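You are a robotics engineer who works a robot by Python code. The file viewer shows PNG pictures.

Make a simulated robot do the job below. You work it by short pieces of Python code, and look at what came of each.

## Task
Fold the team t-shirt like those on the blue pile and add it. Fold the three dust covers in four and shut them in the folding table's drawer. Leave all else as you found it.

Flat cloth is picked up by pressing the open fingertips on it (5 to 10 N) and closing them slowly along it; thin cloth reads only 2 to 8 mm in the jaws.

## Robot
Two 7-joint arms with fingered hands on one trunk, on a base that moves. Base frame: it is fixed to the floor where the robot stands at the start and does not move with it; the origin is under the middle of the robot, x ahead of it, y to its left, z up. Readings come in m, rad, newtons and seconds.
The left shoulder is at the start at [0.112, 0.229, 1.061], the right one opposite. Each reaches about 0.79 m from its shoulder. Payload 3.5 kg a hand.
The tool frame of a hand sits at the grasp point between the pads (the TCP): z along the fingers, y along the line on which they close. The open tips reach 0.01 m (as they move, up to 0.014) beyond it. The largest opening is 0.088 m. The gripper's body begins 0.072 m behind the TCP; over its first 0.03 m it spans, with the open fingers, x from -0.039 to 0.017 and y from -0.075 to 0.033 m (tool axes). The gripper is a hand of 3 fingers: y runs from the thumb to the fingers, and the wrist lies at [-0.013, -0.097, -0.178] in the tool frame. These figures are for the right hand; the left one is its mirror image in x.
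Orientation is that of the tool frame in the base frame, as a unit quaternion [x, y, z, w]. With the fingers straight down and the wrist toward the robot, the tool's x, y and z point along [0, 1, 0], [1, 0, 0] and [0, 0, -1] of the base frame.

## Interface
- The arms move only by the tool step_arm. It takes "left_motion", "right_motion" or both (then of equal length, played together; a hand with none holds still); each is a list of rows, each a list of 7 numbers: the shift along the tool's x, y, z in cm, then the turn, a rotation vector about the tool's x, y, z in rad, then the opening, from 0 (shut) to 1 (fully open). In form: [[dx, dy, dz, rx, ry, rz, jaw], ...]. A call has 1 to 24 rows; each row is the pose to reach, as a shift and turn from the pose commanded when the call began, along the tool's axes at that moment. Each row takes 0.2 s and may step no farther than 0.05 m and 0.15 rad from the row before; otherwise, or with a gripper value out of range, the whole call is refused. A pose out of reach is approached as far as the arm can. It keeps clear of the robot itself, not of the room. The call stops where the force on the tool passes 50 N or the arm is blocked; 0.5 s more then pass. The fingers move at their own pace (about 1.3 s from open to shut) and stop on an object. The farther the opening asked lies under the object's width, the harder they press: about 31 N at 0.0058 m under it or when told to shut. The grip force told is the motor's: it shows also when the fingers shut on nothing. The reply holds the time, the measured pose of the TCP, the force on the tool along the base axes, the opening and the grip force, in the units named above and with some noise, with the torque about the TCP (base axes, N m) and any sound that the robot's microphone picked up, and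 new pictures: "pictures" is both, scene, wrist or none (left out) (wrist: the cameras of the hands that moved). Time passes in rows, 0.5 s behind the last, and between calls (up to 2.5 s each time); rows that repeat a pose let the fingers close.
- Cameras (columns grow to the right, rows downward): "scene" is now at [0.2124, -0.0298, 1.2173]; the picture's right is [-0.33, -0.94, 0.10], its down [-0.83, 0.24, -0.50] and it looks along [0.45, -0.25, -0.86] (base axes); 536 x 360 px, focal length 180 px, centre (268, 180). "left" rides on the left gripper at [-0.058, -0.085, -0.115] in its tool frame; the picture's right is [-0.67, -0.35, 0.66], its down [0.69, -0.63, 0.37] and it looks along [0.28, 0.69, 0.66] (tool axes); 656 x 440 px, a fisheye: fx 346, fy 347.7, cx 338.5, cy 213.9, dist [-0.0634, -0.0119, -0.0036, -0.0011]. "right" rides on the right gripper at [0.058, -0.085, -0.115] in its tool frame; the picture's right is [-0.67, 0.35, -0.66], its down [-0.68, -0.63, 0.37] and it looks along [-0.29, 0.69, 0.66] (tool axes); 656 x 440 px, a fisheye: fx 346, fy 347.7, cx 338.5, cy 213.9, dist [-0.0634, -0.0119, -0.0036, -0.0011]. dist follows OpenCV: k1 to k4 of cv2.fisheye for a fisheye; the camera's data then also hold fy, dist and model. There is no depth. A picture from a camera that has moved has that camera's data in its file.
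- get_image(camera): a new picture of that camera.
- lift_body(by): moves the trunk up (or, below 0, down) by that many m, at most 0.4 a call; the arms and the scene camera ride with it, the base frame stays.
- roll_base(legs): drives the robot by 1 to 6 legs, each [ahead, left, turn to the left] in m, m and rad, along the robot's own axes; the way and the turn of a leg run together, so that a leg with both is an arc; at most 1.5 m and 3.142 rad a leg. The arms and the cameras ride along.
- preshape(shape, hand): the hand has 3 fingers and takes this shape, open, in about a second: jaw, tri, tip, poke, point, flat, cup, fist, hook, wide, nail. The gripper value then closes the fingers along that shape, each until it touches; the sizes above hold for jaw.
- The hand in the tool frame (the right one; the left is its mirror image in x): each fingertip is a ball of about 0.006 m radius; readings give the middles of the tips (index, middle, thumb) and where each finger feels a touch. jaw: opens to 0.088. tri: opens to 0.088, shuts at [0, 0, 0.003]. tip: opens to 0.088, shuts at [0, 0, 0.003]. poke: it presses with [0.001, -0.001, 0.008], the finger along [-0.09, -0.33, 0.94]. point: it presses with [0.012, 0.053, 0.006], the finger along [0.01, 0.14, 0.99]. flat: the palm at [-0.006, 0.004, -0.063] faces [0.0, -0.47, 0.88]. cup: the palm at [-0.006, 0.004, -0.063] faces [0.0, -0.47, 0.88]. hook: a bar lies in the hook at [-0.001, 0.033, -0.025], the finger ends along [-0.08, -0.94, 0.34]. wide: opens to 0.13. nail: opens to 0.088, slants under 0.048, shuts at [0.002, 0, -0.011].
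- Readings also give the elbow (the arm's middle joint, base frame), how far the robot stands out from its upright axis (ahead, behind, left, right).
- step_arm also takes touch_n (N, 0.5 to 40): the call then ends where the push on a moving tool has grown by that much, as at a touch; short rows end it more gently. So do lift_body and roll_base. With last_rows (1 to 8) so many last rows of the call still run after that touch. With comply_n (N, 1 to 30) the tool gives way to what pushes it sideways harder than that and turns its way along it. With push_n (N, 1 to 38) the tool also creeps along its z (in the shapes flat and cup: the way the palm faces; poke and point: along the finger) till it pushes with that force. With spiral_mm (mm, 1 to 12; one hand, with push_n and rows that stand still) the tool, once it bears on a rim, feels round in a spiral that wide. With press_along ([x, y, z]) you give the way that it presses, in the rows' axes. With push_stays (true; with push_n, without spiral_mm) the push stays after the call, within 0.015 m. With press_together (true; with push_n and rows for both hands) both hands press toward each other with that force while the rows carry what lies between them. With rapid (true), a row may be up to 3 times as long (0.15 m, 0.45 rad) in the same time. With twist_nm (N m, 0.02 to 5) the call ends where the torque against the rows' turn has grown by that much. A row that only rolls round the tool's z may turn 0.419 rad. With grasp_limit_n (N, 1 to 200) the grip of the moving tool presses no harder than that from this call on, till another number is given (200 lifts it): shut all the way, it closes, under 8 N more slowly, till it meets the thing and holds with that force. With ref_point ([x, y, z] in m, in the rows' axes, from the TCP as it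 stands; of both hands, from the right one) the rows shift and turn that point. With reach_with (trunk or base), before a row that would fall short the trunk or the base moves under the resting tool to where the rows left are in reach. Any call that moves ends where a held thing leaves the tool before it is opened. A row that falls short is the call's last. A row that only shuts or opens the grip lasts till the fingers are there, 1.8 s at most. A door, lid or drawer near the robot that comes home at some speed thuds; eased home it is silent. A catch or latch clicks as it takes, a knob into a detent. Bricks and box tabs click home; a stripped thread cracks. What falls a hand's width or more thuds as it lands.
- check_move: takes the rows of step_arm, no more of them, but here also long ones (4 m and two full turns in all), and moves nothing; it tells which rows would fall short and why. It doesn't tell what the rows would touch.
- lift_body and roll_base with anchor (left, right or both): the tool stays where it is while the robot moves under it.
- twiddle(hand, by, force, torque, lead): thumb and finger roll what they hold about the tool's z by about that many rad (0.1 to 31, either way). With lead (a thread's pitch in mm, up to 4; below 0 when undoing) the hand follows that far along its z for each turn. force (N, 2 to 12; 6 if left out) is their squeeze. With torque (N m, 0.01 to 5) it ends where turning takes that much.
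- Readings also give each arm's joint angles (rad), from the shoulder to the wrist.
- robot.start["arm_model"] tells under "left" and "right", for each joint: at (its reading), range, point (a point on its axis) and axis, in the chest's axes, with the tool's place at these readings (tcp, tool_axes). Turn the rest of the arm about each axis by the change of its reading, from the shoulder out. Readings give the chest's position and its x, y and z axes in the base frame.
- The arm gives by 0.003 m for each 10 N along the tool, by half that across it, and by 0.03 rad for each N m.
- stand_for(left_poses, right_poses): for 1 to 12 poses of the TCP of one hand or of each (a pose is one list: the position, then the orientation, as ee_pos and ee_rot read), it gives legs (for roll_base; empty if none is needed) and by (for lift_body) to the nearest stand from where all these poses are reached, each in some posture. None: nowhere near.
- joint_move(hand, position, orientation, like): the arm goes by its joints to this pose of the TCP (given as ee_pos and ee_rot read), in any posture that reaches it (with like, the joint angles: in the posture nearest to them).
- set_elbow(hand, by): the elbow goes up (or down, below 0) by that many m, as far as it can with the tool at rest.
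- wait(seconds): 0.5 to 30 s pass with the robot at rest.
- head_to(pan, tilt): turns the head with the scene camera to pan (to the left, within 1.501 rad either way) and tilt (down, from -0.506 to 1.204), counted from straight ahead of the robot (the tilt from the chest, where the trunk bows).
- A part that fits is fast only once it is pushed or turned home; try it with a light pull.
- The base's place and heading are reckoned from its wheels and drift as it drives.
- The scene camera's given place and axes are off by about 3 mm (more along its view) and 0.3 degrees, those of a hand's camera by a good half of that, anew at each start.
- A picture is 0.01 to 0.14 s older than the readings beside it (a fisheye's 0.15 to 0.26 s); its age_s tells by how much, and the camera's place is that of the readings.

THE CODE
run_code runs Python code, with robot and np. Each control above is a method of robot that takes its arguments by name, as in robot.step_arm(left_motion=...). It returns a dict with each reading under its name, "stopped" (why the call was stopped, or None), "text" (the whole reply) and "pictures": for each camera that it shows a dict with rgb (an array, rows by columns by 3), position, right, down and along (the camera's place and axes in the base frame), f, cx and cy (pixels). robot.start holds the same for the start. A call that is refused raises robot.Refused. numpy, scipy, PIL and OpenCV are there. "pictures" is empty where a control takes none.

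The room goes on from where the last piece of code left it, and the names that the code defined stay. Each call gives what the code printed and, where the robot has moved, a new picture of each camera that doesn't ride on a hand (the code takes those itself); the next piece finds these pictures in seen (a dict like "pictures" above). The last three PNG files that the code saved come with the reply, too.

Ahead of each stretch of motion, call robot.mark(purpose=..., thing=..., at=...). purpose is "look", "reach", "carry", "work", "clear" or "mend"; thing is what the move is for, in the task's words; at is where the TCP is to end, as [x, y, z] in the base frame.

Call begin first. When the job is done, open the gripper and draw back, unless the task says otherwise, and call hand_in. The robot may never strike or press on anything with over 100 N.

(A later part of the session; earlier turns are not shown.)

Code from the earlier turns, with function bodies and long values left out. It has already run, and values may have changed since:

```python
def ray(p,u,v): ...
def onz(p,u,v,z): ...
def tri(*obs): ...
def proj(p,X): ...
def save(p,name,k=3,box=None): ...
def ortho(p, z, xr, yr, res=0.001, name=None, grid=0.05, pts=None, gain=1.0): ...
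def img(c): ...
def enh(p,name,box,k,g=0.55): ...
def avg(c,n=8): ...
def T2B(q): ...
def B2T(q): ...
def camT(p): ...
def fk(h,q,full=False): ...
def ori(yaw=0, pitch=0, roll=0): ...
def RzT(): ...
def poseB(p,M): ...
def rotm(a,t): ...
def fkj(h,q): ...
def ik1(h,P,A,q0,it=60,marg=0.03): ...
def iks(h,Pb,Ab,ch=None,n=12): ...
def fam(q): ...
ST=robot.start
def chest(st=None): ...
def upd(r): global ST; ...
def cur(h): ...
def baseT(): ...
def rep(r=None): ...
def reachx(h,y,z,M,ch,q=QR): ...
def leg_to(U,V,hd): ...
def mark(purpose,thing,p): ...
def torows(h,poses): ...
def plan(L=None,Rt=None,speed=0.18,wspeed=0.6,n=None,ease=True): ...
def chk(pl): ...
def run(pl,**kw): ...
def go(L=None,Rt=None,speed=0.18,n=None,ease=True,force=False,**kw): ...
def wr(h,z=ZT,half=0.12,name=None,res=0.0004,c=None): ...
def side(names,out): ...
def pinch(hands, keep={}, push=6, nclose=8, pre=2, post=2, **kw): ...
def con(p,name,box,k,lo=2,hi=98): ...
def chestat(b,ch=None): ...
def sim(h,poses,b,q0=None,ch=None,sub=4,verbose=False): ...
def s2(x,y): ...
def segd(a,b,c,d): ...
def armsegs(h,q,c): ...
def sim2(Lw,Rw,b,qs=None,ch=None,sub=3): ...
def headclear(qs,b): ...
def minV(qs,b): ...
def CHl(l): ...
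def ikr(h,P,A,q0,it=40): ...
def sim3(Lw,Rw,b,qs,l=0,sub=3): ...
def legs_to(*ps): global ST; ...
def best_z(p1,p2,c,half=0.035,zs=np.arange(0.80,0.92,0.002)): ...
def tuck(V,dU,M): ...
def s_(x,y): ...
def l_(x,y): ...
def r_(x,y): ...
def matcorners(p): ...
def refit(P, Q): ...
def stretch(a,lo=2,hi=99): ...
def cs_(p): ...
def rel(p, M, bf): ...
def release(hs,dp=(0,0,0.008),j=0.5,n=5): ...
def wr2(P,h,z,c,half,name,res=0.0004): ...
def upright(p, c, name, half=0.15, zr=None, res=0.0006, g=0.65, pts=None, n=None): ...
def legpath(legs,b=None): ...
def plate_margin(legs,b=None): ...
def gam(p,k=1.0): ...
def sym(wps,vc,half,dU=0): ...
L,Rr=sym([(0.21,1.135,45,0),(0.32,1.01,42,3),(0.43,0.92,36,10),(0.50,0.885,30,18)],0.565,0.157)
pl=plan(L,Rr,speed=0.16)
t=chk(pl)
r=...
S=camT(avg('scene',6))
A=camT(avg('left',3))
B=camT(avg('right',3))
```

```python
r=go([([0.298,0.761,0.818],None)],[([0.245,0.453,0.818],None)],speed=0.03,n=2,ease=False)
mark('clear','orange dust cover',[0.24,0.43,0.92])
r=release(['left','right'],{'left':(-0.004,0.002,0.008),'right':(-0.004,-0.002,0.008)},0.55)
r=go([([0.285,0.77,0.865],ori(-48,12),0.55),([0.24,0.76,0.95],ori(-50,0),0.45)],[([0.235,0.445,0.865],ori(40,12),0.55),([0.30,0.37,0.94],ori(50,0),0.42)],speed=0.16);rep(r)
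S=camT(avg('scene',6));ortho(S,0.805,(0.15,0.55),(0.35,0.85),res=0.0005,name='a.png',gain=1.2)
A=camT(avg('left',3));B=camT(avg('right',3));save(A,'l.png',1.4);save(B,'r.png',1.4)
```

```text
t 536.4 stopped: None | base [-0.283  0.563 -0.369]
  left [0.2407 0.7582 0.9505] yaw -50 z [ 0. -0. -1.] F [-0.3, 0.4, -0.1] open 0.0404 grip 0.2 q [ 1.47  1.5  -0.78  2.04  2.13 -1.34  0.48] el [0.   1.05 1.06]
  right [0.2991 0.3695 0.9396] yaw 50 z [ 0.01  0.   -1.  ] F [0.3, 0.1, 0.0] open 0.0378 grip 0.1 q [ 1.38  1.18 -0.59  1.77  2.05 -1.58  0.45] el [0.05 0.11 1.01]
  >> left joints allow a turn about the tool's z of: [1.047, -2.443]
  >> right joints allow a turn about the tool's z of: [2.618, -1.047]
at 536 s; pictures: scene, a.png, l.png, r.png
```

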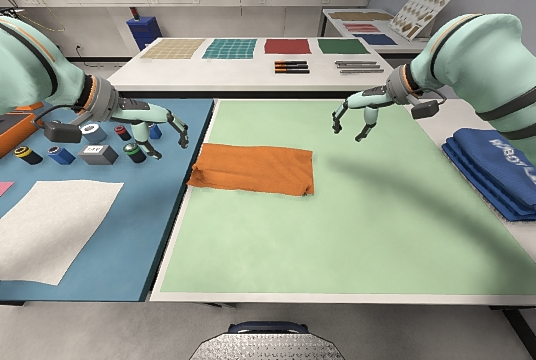

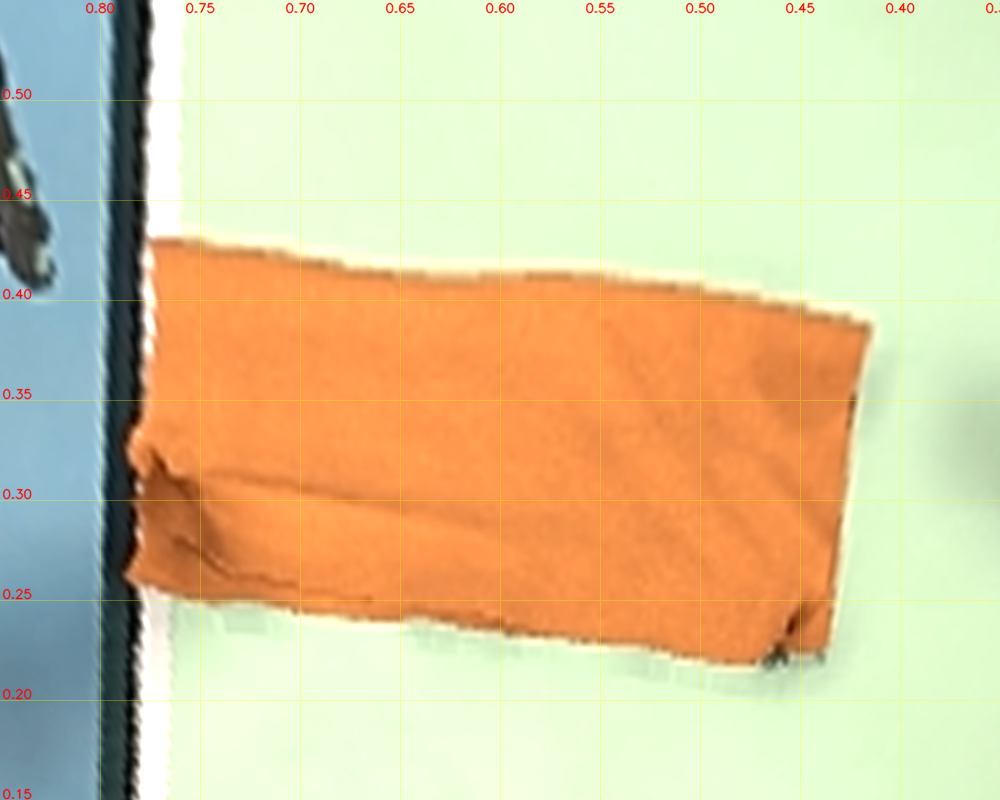

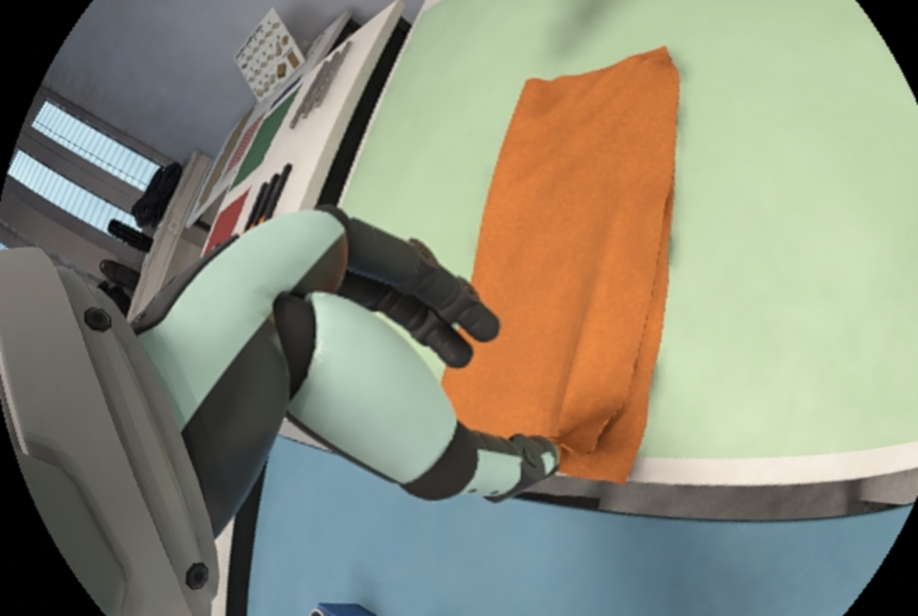

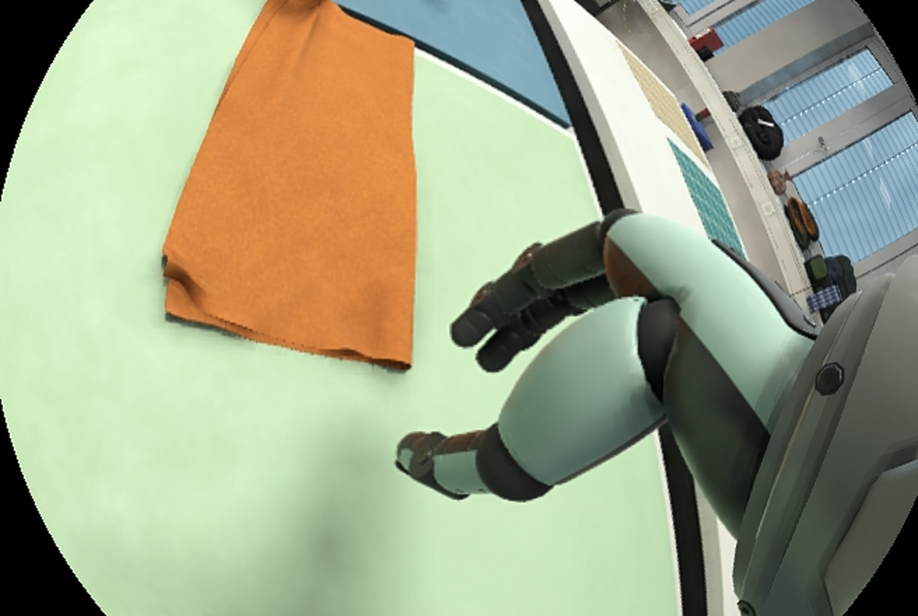

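```python
A=camT(avg('left',16));save(gam(A),'l.png',8,(380,250,480,355))
q0={h:np.array(ST[h+'_joint angles']) for h in('left','right')}
for b in [(-0.283,0.563,0),(-0.29,0.50,15),(-0.29,0.45,25),(-0.29,0.40,35),(-0.29,0.45,35)]:
    for yl in(-83+180,-83,30):
        sg=1 if yl<0 else -1
        Rw=[([0.37,0.435,0.815],ori(84,0,0)),([0.39,0.59,0.95],ori(84,-12,0)),([0.405,0.752,0.83],ori(84,-28,0))]
        Lw=[([0.245,0.452,0.815],ori(yl,0,0)),([0.265,0.60,0.95],ori(yl,12*sg,0)),([0.28,0.762,0.83],ori(yl,28*sg,0))]
        o,q=sim3(Lw,Rw,b,q0,-0.01);print(b,yl,o)
```

```text
(-0.283, 0.563, 0) 97 {'err': 0.118, 'clear': -0.031, 'el': 0.95, 'head': 0.081, 'minV': 0.16}
(-0.283, 0.563, 0) -83 {'err': 0.118, 'clear': 0.038, 'el': 0.89, 'head': 0.126, 'minV': 0.16}
(-0.283, 0.563, 0) 30 {'err': 0.118, 'clear': -0.026, 'el': 0.95, 'head': 0.126, 'minV': 0.16}
(-0.29, 0.5, 15) 97 {'err': 0.095, 'clear': -0.078, 'el': 0.95, 'head': 0.089, 'minV': 0.11}
(-0.29, 0.5, 15) -83 {'err': 0.095, 'clear': 0.044, 'el': 0.9, 'head': 0.164, 'minV': 0.11}
(-0.29, 0.5, 15) 30 {'err': 0.095, 'clear': -0.018, 'el': 0.95, 'head': 0.164, 'minV': 0.11}
(-0.29, 0.45, 25) 97 {'err': 0.074, 'clear': -0.059, 'el': 0.96, 'head': 0.061, 'minV': 0.07}
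(-0.29, 0.45, 25) -83 {'err': 0.074, 'clear': 0.04, 'el': 0.95, 'head': 0.222, 'minV': 0.07}
(-0.29, 0.45, 25) 30 {'err': 0.074, 'clear': -0.021, 'el': 0.96, 'head': 0.159, 'minV': 0.07}
(-0.29, 0.4, 35) 97 {'err': 0.079, 'clear': -0.039, 'el': 0.98, 'head': 0.065, 'minV': 0.05}
(-0.29, 0.4, 35) -83 {'err': 0.076, 'clear': 0.048, 'el': 0.98, 'head': 0.145, 'minV': 0.05}
(-0.29, 0.4, 35) 30 {'err': 0.076, 'clear': -0.018, 'el': 0.98, 'head': 0.148, 'minV': 0.05}
(-0.29, 0.45, 35) 97 {'err': 0.133, 'clear': -0.038, 'el': 1.0, 'head': 0.055, 'minV': 0.07}
(-0.29, 0.45, 35) -83 {'err': 0.044, 'clear': 0.048, 'el': 1.0, 'head': 0.117, 'minV': 0.07}
(-0.29, 0.45, 35) 30 {'err': 0.038, 'clear': -0.019, 'el': 1.0, 'head': 0.114, 'minV': 0.07}
at 536 s; pictures: l.png
```

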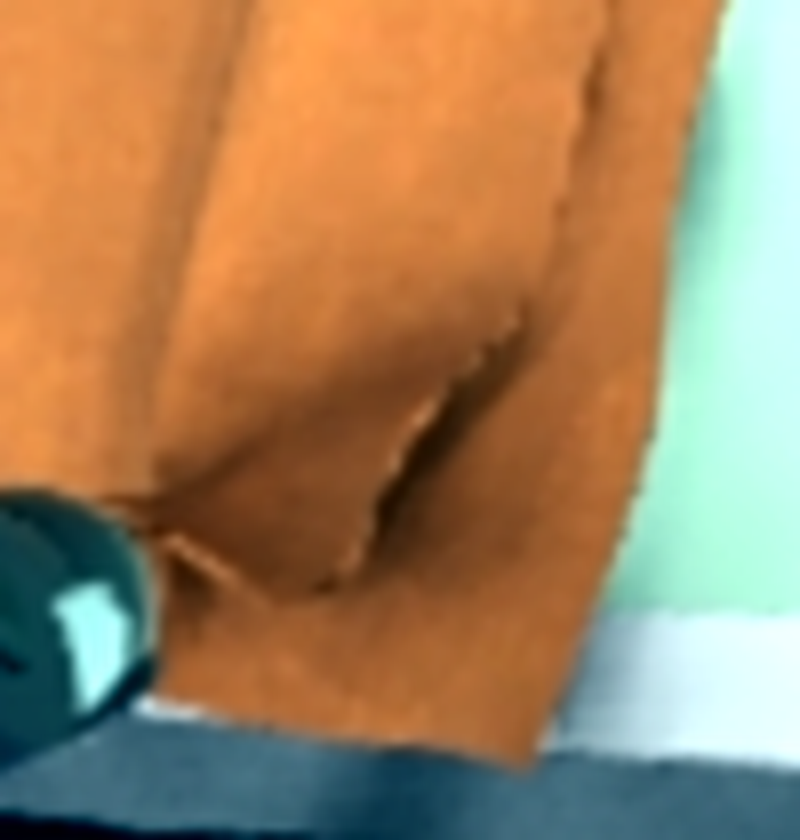

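```python
res=[]
for l in(-0.01,-0.06):
  for b in [(-0.265,0.56,10),(-0.265,0.55,20),(-0.27,0.52,25),(-0.27,0.49,30),(-0.275,0.47,35),(-0.275,0.44,40),(-0.27,0.55,28)]:
        Rw=[([0.37,0.435,0.815],ori(80,0,0)),([0.39,0.59,0.95],ori(80,-10,-5)),([0.405,0.752,0.83],ori(80,-22,-10))]
        Lw=[([0.245,0.452,0.815],ori(-85,0,0)),([0.265,0.60,0.95],ori(-85,12,0)),([0.28,0.762,0.83],ori(-85,25,0))]
        o,q=sim3(Lw,Rw,b,q0,l);print(l,b,o,q['left'].round(1),q['right'].round(1))
```

```text
-0.01 (-0.265, 0.56, 10) {'err': 0.028, 'clear': 0.031, 'el': 0.89, 'head': 0.15, 'minV': 0.12} [ 1.1  0.8 -0.5  1.4  2.4 -1.6 -0.7] [ 2.  -0.1 -0.7  0.1  1.4 -1.5 -0.3]
-0.01 (-0.265, 0.55, 20) {'err': 0.0, 'clear': 0.038, 'el': 0.9, 'head': 0.205, 'minV': 0.1} [ 1.3  0.5 -0.5  1.1  2.4 -1.7 -0.7] [ 1.8  0.3 -1.   0.6  1.7 -1.6  0.1]
-0.01 (-0.27, 0.52, 25) {'err': 0.0, 'clear': 0.038, 'el': 0.92, 'head': 0.19, 'minV': 0.08} [ 1.4  0.4 -0.5  0.8  2.4 -1.9 -0.8] [ 1.8  0.4 -1.   0.6  1.7 -1.6  0.1]
-0.01 (-0.27, 0.49, 30) {'err': 0.001, 'clear': 0.039, 'el': 0.96, 'head': 0.175, 'minV': 0.07} [ 1.7  0.2 -0.5  0.2  2.5 -2.1 -1. ] [ 1.7  0.4 -1.   0.7  1.7 -1.6  0.1]
-0.01 (-0.275, 0.47, 35) {'err': 0.036, 'clear': 0.04, 'el': 0.95, 'head': 0.132, 'minV': 0.07} [ 1.8  0.1  0.8  0.1  1.2 -2.1 -1.1] [ 1.7  0.6 -1.   0.7  1.7 -1.6  0.2]
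-0.01 (-0.275, 0.44, 40) {'err': 0.068, 'clear': 0.043, 'el': 0.96, 'head': 0.097, 'minV': 0.06} [ 1.8  0.   0.8  0.1  1.1 -2.  -1.1] [ 1.7  0.6 -1.   0.7  1.7 -1.6  0.2]
-0.01 (-0.27, 0.55, 28) {'err': 0.0, 'clear': 0.038, 'el': 0.93, 'head': 0.136, 'minV': 0.1} [ 1.5  0.2 -0.5  0.7  2.4 -1.9 -0.8] [ 1.7  0.6 -1.   1.   1.7 -1.7  0.2]
-0.06 (-0.265, 0.56, 10) {'err': 0.003, 'clear': 0.037, 'el': 0.85, 'head': 0.124, 'minV': 0.1} [ 1.2  0.9 -0.4  1.6  2.5 -1.5 -0.5] [ 2.1  0.  -1.   0.2  1.8 -1.6 -0.1]
-0.06 (-0.265, 0.55, 20) {'err': 0.0, 'clear': 0.038, 'el': 0.85, 'head': 0.165, 'minV': 0.09} [ 1.4  0.6 -0.5  1.3  2.5 -1.7 -0.5] [ 1.9  0.5 -1.   0.9  1.8 -1.8  0.3]
-0.06 (-0.27, 0.52, 25) {'err': 0.0, 'clear': 0.038, 'el': 0.87, 'head': 0.157, 'minV': 0.08} [ 1.5  0.5 -0.5  1.1  2.5 -1.8 -0.5] [ 1.9  0.5 -1.   0.9  1.8 -1.8  0.3]
-0.06 (-0.27, 0.49, 30) {'err': 0.0, 'clear': 0.038, 'el': 0.89, 'head': 0.148, 'minV': 0.07} [ 1.6  0.4 -0.5  0.9  2.5 -2.  -0.6] [ 1.9  0.6 -1.   0.9  1.8 -1.8  0.4]
-0.06 (-0.275, 0.47, 35) {'err': 0.001, 'clear': 0.039, 'el': 0.91, 'head': 0.122, 'minV': 0.07} [ 1.9  0.2 -0.4  0.2  2.5 -2.2 -0.9] [ 1.8  0.7 -1.   1.   1.8 -1.8  0.4]
-0.06 (-0.275, 0.44, 40) {'err': 0.039, 'clear': 0.04, 'el': 0.96, 'head': 0.089, 'minV': 0.08} [ 1.9 -0.1  1.   0.5  1.2 -2.5 -0.7] [ 1.8  0.8 -1.   1.   1.8 -1.8  0.4]
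-0.06 (-0.27, 0.55, 28) {'err': 0.0, 'clear': 0.038, 'el': 0.87, 'head': 0.119, 'minV': 0.1} [ 1.6  0.4 -0.5  1.1  2.4 -1.8 -0.6] [ 1.8  0.8 -1.   1.2  1.9 -1.8  0.4]
at 536 s; pictures: none, as the robot has not moved
```

```python
mark('reach','orange dust cover',[0.368,0.434,0.814])
bf=(-0.27,0.545,24)
pl_t,Ml_t=rel([0.247,0.47,0.89],ori(-85,-2),bf);pr_t,Mr_t=rel([0.368,0.425,0.89],ori(80,2),bf);print(pl_t,pr_t)
r=upd(robot.roll_base(legs=legs_to(bf),anchor='both'));rep(r)
r=go([([0.245,0.55,0.92],ori(-75),0.42),([0.247,0.455,0.865],ori(-92,-4),0.42)],[([0.35,0.40,0.91],ori(70),0.42),([0.368,0.43,0.865],ori(80,4),0.42)],speed=0.18);rep(r)
A=camT(avg('left',2));B=camT(avg('right',2))
def wr3(P,h,z,c,half,name,res=0.0004):
    Pp,M=cur(h);tips=[Pp+M@np.array(t) for t in ST[h+'_fingertips']]
    ortho(P,z,(c[0]-half,c[0]+half),(c[1]-half,c[1]+half),res=res,name=name,grid=0.02,pts=tips)
wr3(A,'left',0.804,(0.26,0.45),0.08,'a.jpg',0.0003);wr3(B,'right',0.804,(0.35,0.44),0.08,'b.jpg',0.0003);side(['a.jpg','b.jpg'],'a.png')
```

```text
[0.1572 0.2813 0.89  ] [0.2489 0.1903 0.89  ]
t 539.4 stopped: None | base [-0.275  0.552 14.643]
  left [0.2411 0.7578 0.9517] yaw -50 z [-0. -0. -1.] F [-0.2, 0.0, 0.9] open 0.0404 grip 0.1 q [ 1.67  1.04 -0.89  1.8   2.08 -1.45  0.44] el [-0.01  1.03  1.04]
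  right [0.3    0.3697 0.9397] yaw 50 z [ 0. -0. -1.] F [0.6, 0.5, 0.0] open 0.0376 grip 0.1 q [ 0.8   1.78 -0.24  2.    2.2  -1.22  0.31] el [0.04 0.09 1.08]
  >> cut short: leg 1
t 541.8 stopped: None | base [-0.275  0.552 14.643]
  left [0.2471 0.4557 0.8671] yaw -92 z [-0.    0.07 -1.  ] F [0.1, -0.9, -0.6] open 0.0383 grip 0.1 q [ 1.86  0.07 -1.    1.02  2.08 -1.52 -0.15] el [0.09 0.77 1.01]
  right [0.3675 0.4291 0.8633] yaw 80 z [ 0.01  0.07 -1.  ] F [0.0, -0.5, 0.2] open 0.0376 grip 0.1 q [ 1.06  1.22 -0.41  1.57  2.25 -1.55 -0.22] el [0.13 0.16 0.96]
  >> left joints allow a turn about the tool's z of: [0.349, -1.396]
  >> right joints allow a turn about the tool's z of: [1.396, -0.873]
at 542 s; pictures: scene, a.png
```

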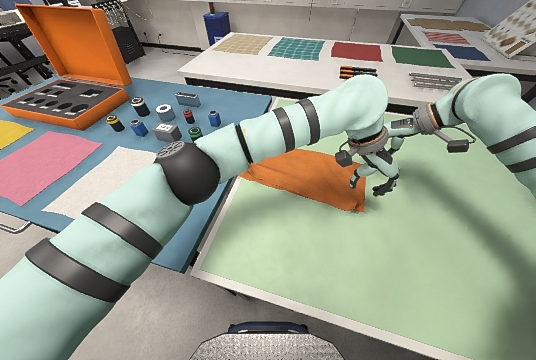

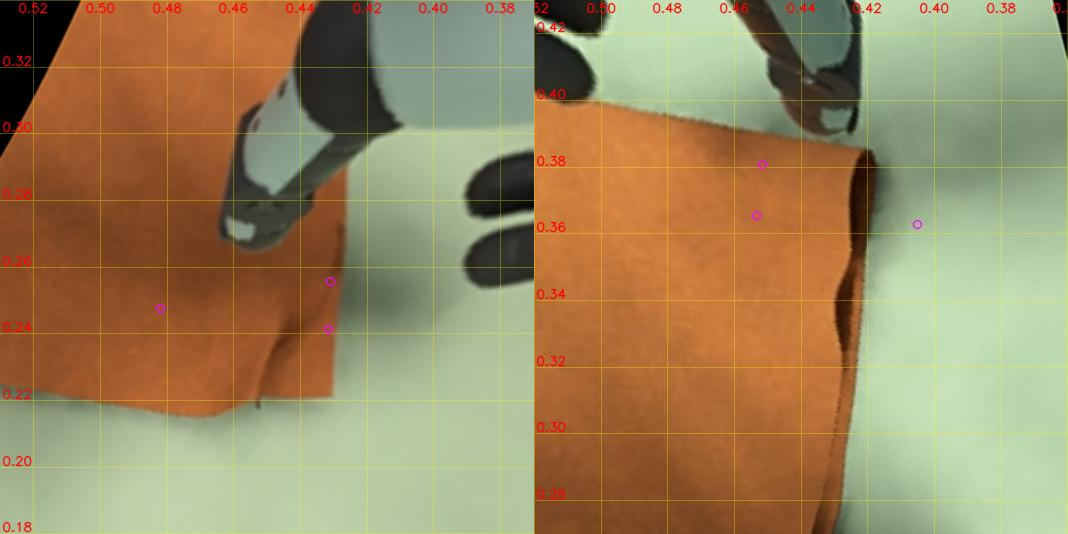

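```python
F2L=[([0.25,0.48,0.87],ori(-92,2)),([0.265,0.60,0.945],ori(-92,12)),([0.275,0.69,0.885],ori(-92,22)),([0.282,0.758,0.826],ori(-92,28))]
F2R=[([0.37,0.465,0.87],ori(80,-2)),([0.385,0.59,0.945],ori(76,-10,-6)),([0.396,0.68,0.885],ori(72,-17,-12)),([0.403,0.748,0.826],ori(70,-20,-15))]
t=chk(plan(F2L,F2R));print(t)
if 'short' not in t:
    r=go([([0.246,0.448,0.814],ori(-94,-4),0.42)],[([0.366,0.434,0.814],ori(82,4),0.42)],speed=0.1)
    r=pinch(['left','right'],{'left':-0.6,'right':0.6},push=6,nclose=7,pre=2);rep(r)
    A=img('left');B=img('right')
    save(A,'a.jpg',1.6,(200,100,560,440));save(B,'b.jpg',1.6,(100,100,460,440));side(['a.jpg','b.jpg'],'a.png')
```

```text
every row is in reach
t 546.4 stopped: None | base [-0.275  0.552 14.643]
  left [0.247  0.4588 0.8116] yaw -94 z [ 0.01  0.07 -1.  ] F [-0.5, -0.1, 9.9] open 0.0051 grip 31.4 q [ 1.74  0.04 -1.03  1.    2.   -1.46 -0.26] el [0.08 0.77 0.97]
  right [0.3677 0.4461 0.81  ] yaw 82 z [ 0.01  0.08 -1.  ] F [0.2, -0.1, 6.8] open 0.0054 grip 31.3 q [ 0.99  1.12 -0.43  1.54  2.15 -1.48 -0.32] el [0.13 0.18 0.93]
  >> left_touch: [[-0.0081, 0.0103, 0.0102], -, -]
  >> left joints allow a turn about the tool's z of: [0.349, -1.745]
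  >> right joints allow a turn about the tool's z of: [1.222, -1.222]
at 549 s; pictures: scene, a.png
```

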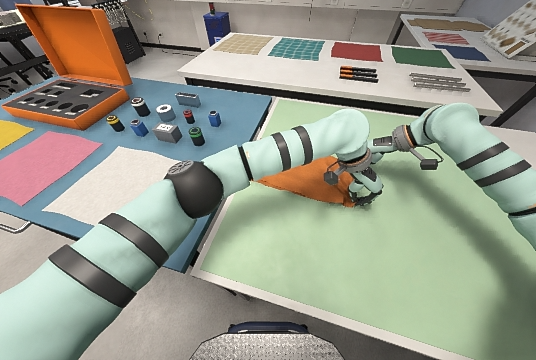

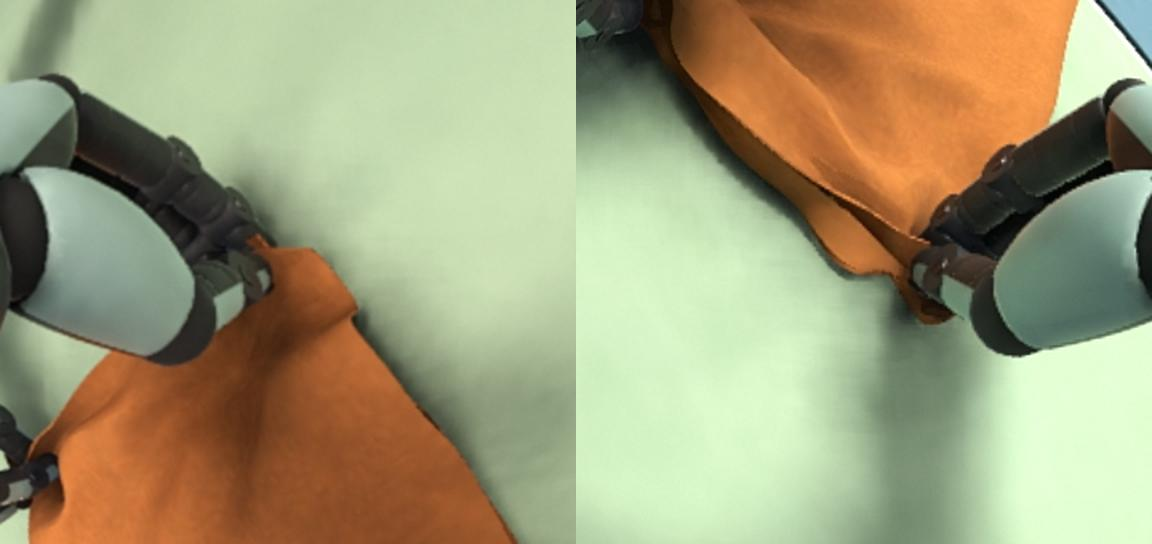

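```python
mark('work','orange dust cover',[0.403,0.748,0.826])
r=go([([0.249,0.485,0.865],ori(-93,2)),([0.264,0.60,0.945],ori(-92,12))],[([0.371,0.472,0.865],ori(81,-2)),([0.386,0.588,0.945],ori(76,-10,-6))],speed=0.14);rep(r)
S=camT(avg('scene',2));save(S,'s.png',3,(180,70,420,250));save(img('right'),'r.png',1.3);save(img('left'),'l.png',1.3)
```

```text
t 552.6 stopped: None | base [-0.275  0.552 14.643]
  left [0.2636 0.6002 0.9455] yaw -92 z [-0.01 -0.2  -0.98] F [0.3, 0.0, 0.3] open 0.003 grip 31.4 q [ 1.68  0.48 -0.76  1.32  2.34 -1.62 -0.24] el [0.08 0.9  1.  ]
  right [0.3866 0.5872 0.9427] yaw 75 z [ 0.05 -0.2  -0.98] F [-0.9, 0.8, 0.2] open 0.0005 grip 31.1 q [ 1.69  0.87 -0.8   1.34  2.04 -1.8   0.28] el [0.21 0.31 1.03]
  >> left joints allow a turn about the tool's z of: [0.698, -2.967]
  >> right joints allow a turn about the tool's z of: [1.222, -0.873]
at 553 s; pictures: scene, s.png, r.png, l.png
```

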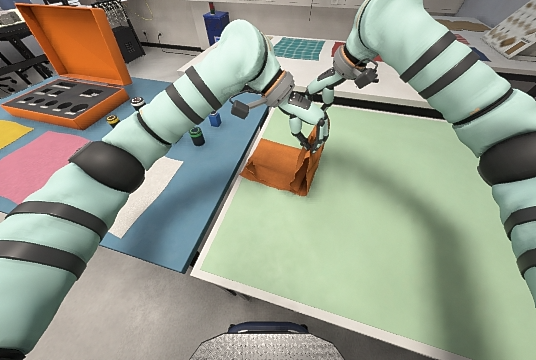

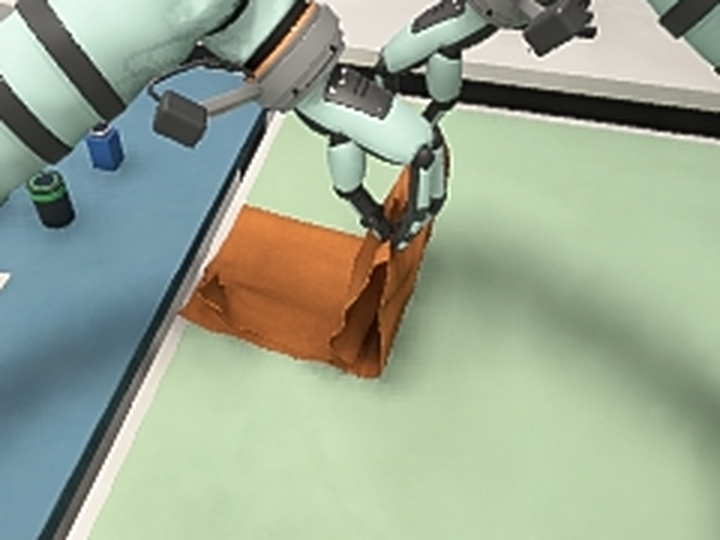

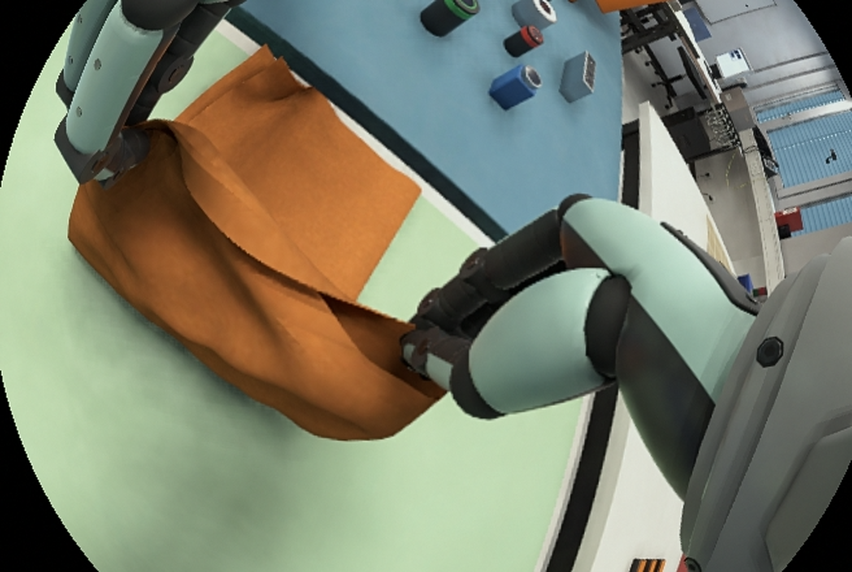

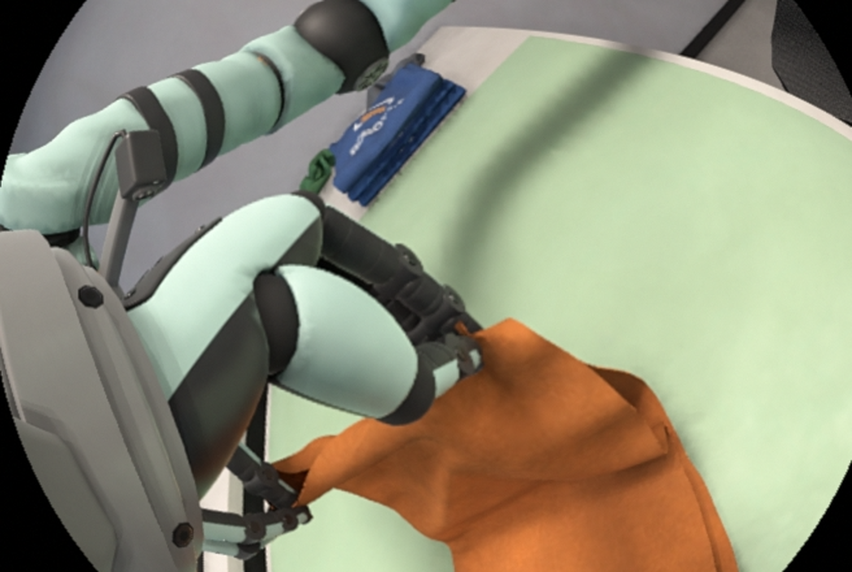

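```python
r=go([([0.271,0.69,0.886],ori(-92,22)),([0.278,0.76,0.826],ori(-92,28))],[([0.40,0.68,0.886],ori(72,-17,-12)),([0.408,0.751,0.826],ori(70,-20,-16))],speed=0.1);rep(r)
S=camT(avg('scene',4));ortho(S,0.808,(0.18,0.52),(0.5,0.85),res=0.0005,name='a.png',gain=1.2);save(img('right'),'r.png',1.3);save(img('left'),'l.png',1.3)
```

```text
t 555.5 stopped: None | base [-0.275  0.552 14.643]
  left [0.2763 0.7628 0.8236] yaw -92 z [-0.01 -0.47 -0.88] F [6.7, -1.3, -0.5] open 0.003 grip 31.2 q [ 1.25  0.63 -0.53  1.15  2.57 -1.78 -0.74] el [0.01 0.98 0.9 ]
  right [0.4114 0.7547 0.8278] yaw 65 z [ 0.12 -0.41 -0.9 ] F [-7.2, 1.2, 0.5] open 0.0 grip 31.4 q [ 1.89  0.12 -1.01  0.38  1.56 -1.48  0.07] el [0.15 0.53 1.02]
  >> left joints allow a turn about the tool's z of: [0.524, -2.618]
  >> right joints allow a turn about the tool's z of: [1.047, 0.0]
at 561 s; pictures: scene, a.png, r.png, l.png
```

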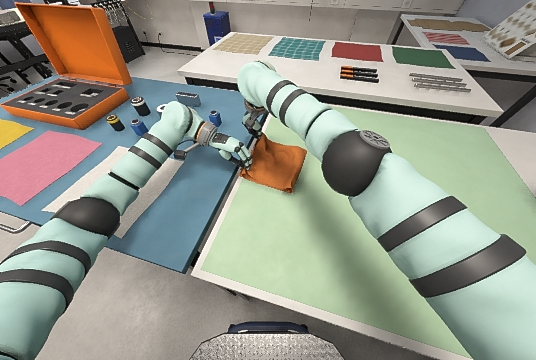

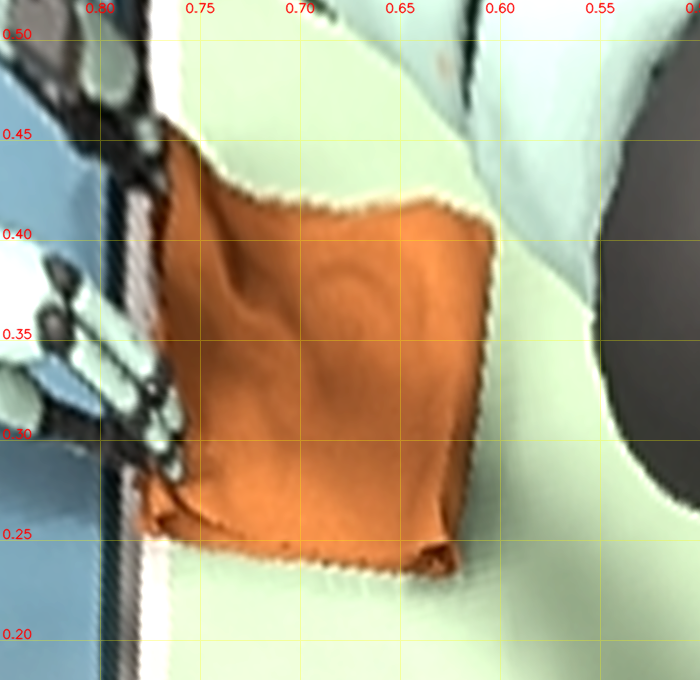

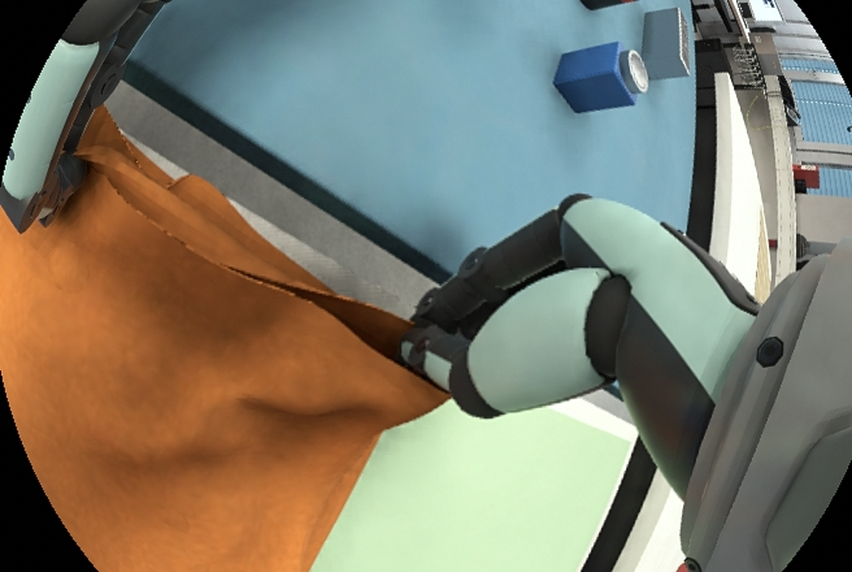

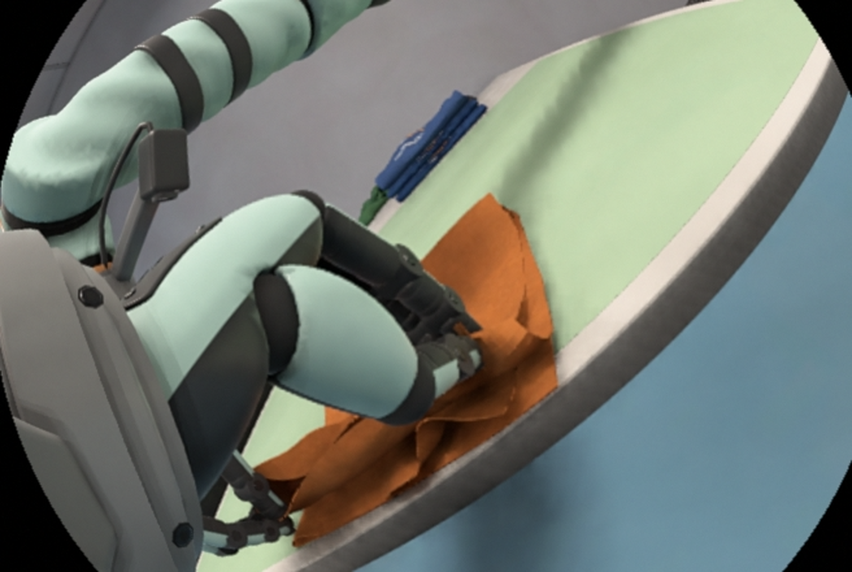

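```python
r=go([([0.279,0.76,0.821],None)],[([0.401,0.752,0.823],None)],speed=0.03,n=2,ease=False)
mark('clear','orange dust cover',[0.36,0.55,0.98])
r=release(['left','right'],{'left':(0,0.004,0.008),'right':(-0.002,0.001,0.008)},0.5)
r=go([([0.275,0.772,0.87],ori(-90,22),0.5),([0.22,0.80,0.98],ori(-45,0),0.45)],[([0.395,0.752,0.875],ori(68,-14,-14),0.5),([0.36,0.46,0.99],ori(40,0),0.45)],speed=0.2);rep(r)
S=camT(avg('scene',6));ortho(S,0.81,(0.18,0.52),(0.5,0.85),res=0.0005,name='a.png',gain=1.2);save(img('right'),'r.png',1.3);save(img('left'),'l.png',1.3)
```

```text
t 572.9 stopped: None | base [-0.275  0.552 14.643]
  left [0.22   0.7997 0.9796] yaw -45 z [-0.   -0.01 -1.  ] F [-0.3, -0.4, 0.1] open 0.0396 grip 0.1 q [ 1.63  1.16 -0.78  1.87  2.15 -1.54  0.53] el [-0.04  1.06  1.05]
  right [0.3603 0.4574 0.9897] yaw 40 z [ 0.01 -0.   -1.  ] F [0.1, 0.2, 0.6] open 0.0402 grip 0.1 q [ 1.5   1.39 -0.67  1.8   2.   -1.61  0.84] el [0.14 0.16 1.06]
  >> left joints allow a turn about the tool's z of: [1.047, -2.443]
  >> right joints allow a turn about the tool's z of: [2.094, -1.222]
at 573 s; pictures: scene, a.png, r.png, l.png
```

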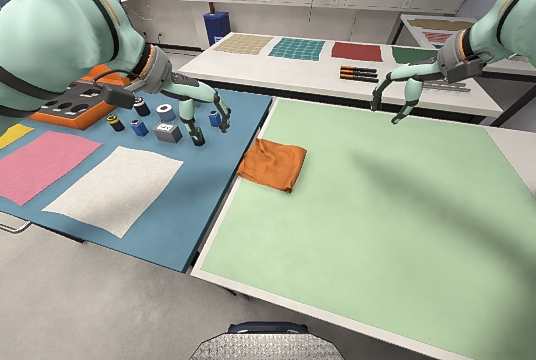

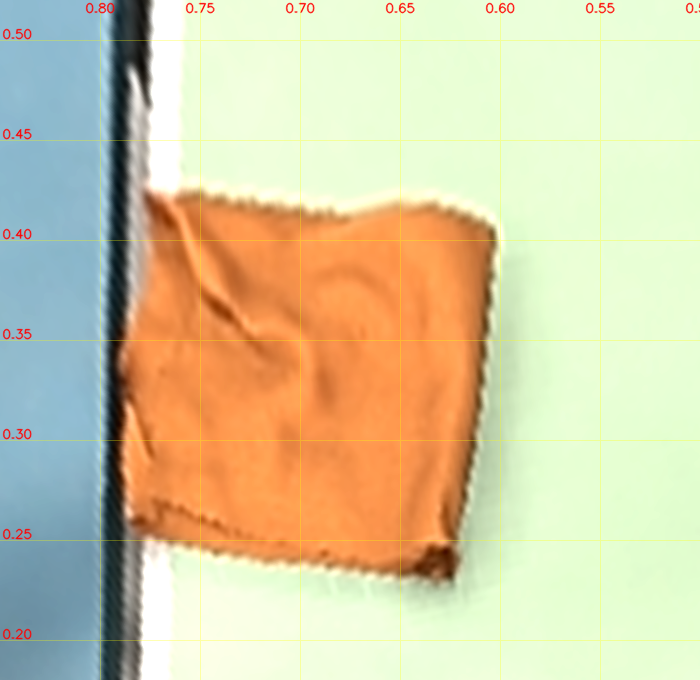

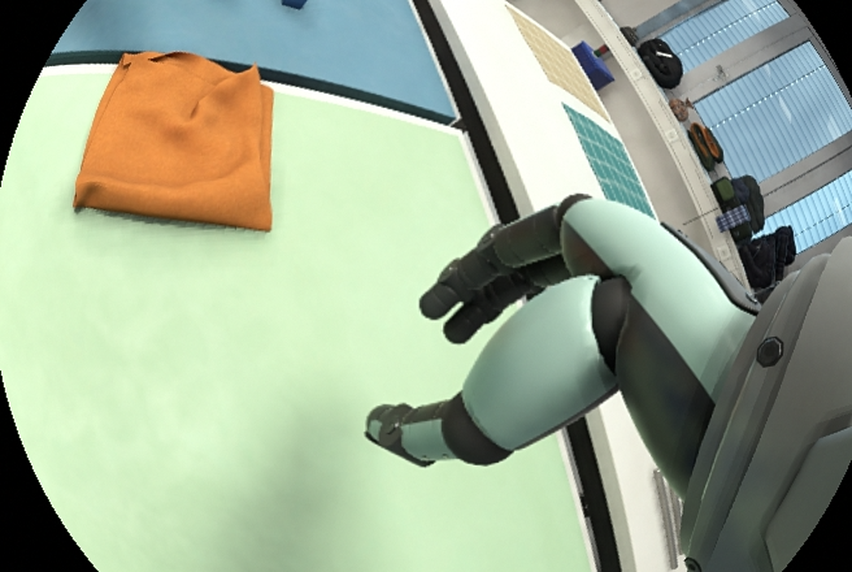

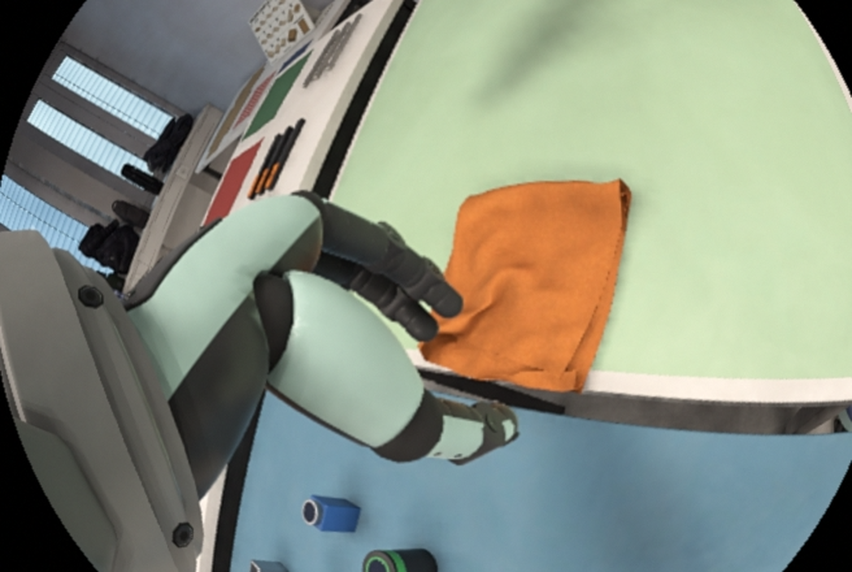

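```python
ls=legs_to((-0.305,0.42,-25),(-0.29,-0.04,-25));print(plate_margin(ls))
mark('reach','grey dust cover',[0.14,-0.52,0.99])
r=upd(robot.roll_base(legs=ls));rep(r)
S=camT(avg('scene',12));A=camT(avg('left',6));B=camT(avg('right',6))
save(S,'s.png',2);save(A,'l.png',1.5);save(B,'r.png',1.5)
```

```text
0.042
t 578.0 stopped: None | base [ -0.291  -0.053 -25.006]
  left [ 0.2445 -0.1765  0.98  ] yaw -84 z [-0.  0. -1.] F [0.3, -0.8, 0.3] open 0.0396 grip 0.0 q [ 1.64  1.16 -0.78  1.87  2.16 -1.55  0.53] el [0.21 0.19 1.05]
  right [ 0.1336 -0.5299  0.9899] yaw 0 z [ 0. -0. -1.] F [-0.4, -0.9, 0.1] open 0.0402 grip 0.1 q [ 1.5   1.39 -0.67  1.8   2.   -1.61  0.84] el [-0.22 -0.61  1.06]
at 578 s; pictures: scene, s.png, l.png, r.png
```

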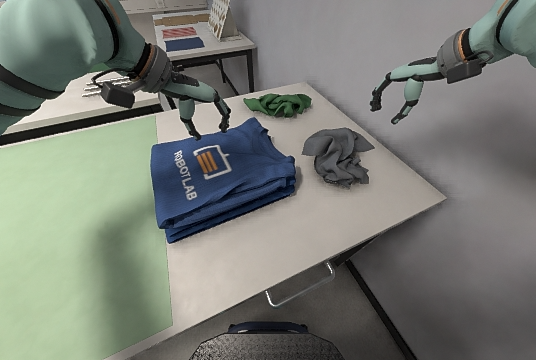

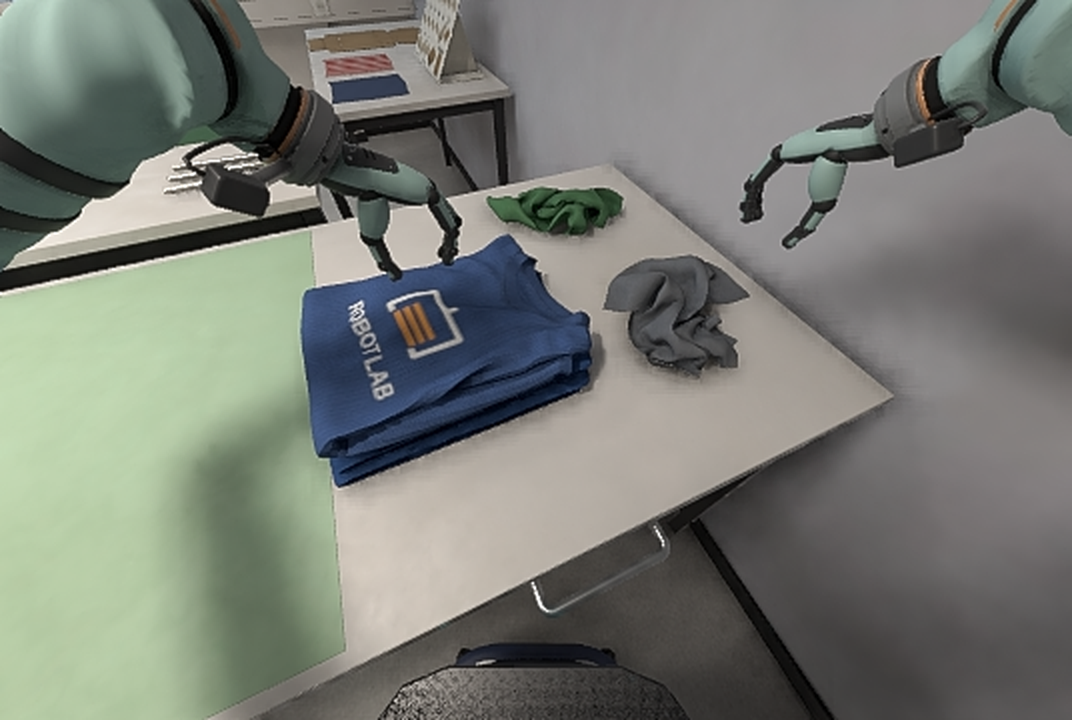

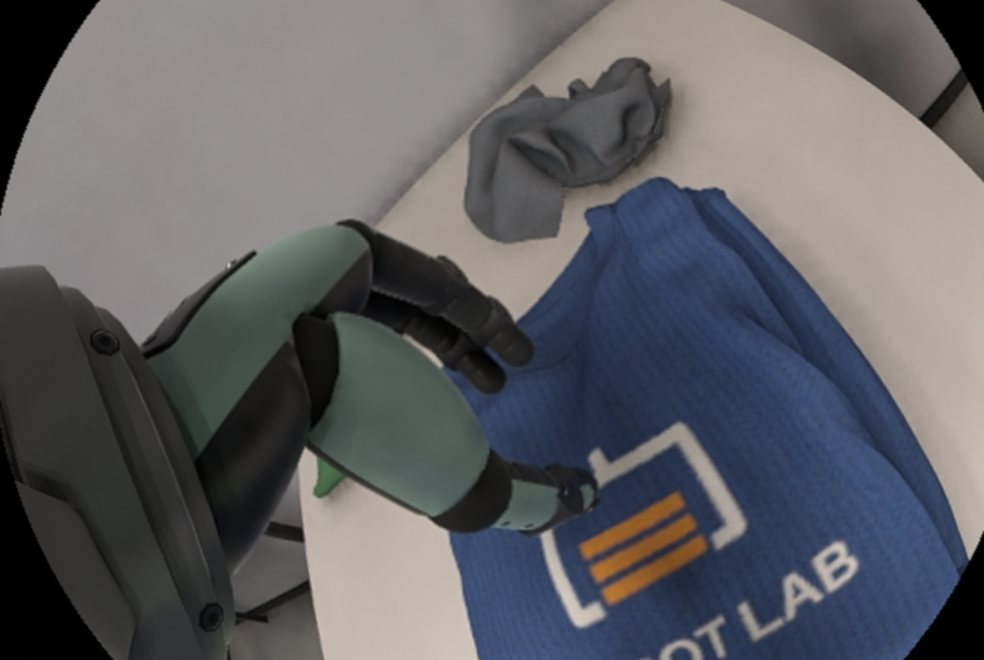

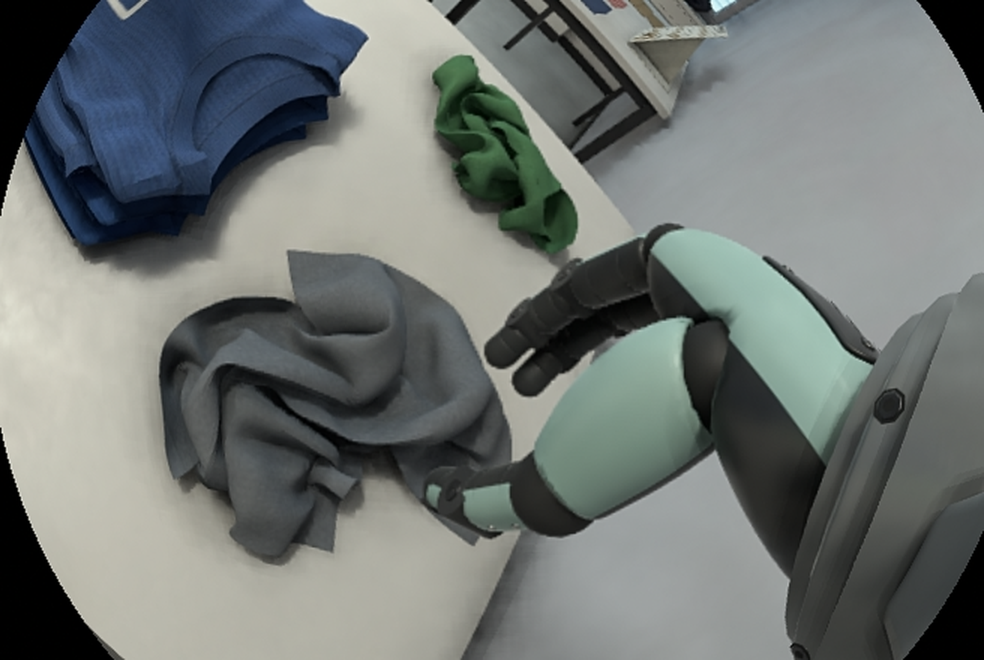

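```python
B=camT(avg('right',20));S=camT(avg('scene',20));A=camT(avg('left',12))
def gg(p,lo=30,hi=150):
    q=dict(p);q['rgb']=(np.clip((p['rgb'].astype(float)-lo)/(hi-lo),0,1)*255).astype(np.uint8);return q
save(gg(B),'r.png',4,(95,150,355,390));save(gg(S),'s.png',10,(295,120,385,195));save(gg(A),'l.png',6,(300,25,460,170))
print('A',tri((B,288/1.5,250/1.5),(S,603/2,308/2),(A,557/1.5,237/1.5)))
print('B',tri((B,475/1.5,545/1.5),(S,749/2,295/2),(A,533/1.5,85/1.5)))
print('C',tri((B,333/1.5,551/1.5),(S,738/2,367/2)))
print('D',tri((B,175/1.5,480/1.5),(S,697/2,377/2),(A,670/1.5,80/1.5)))
```

```text
A (array([ 0.2587, -0.4298,  0.8004]), [0.0008, 0.0017, 0.0012])
B (array([ 0.1815, -0.6658,  0.8001]), [0.0016, 0.0026, 0.0016])
C (array([ 0.1173, -0.6019,  0.733 ]), [0.0132, 0.0132])
D (array([ 0.0845, -0.4719,  0.8101]), [0.0019, 0.0034, 0.002])
at 578 s; pictures: r.png, s.png, l.png
```

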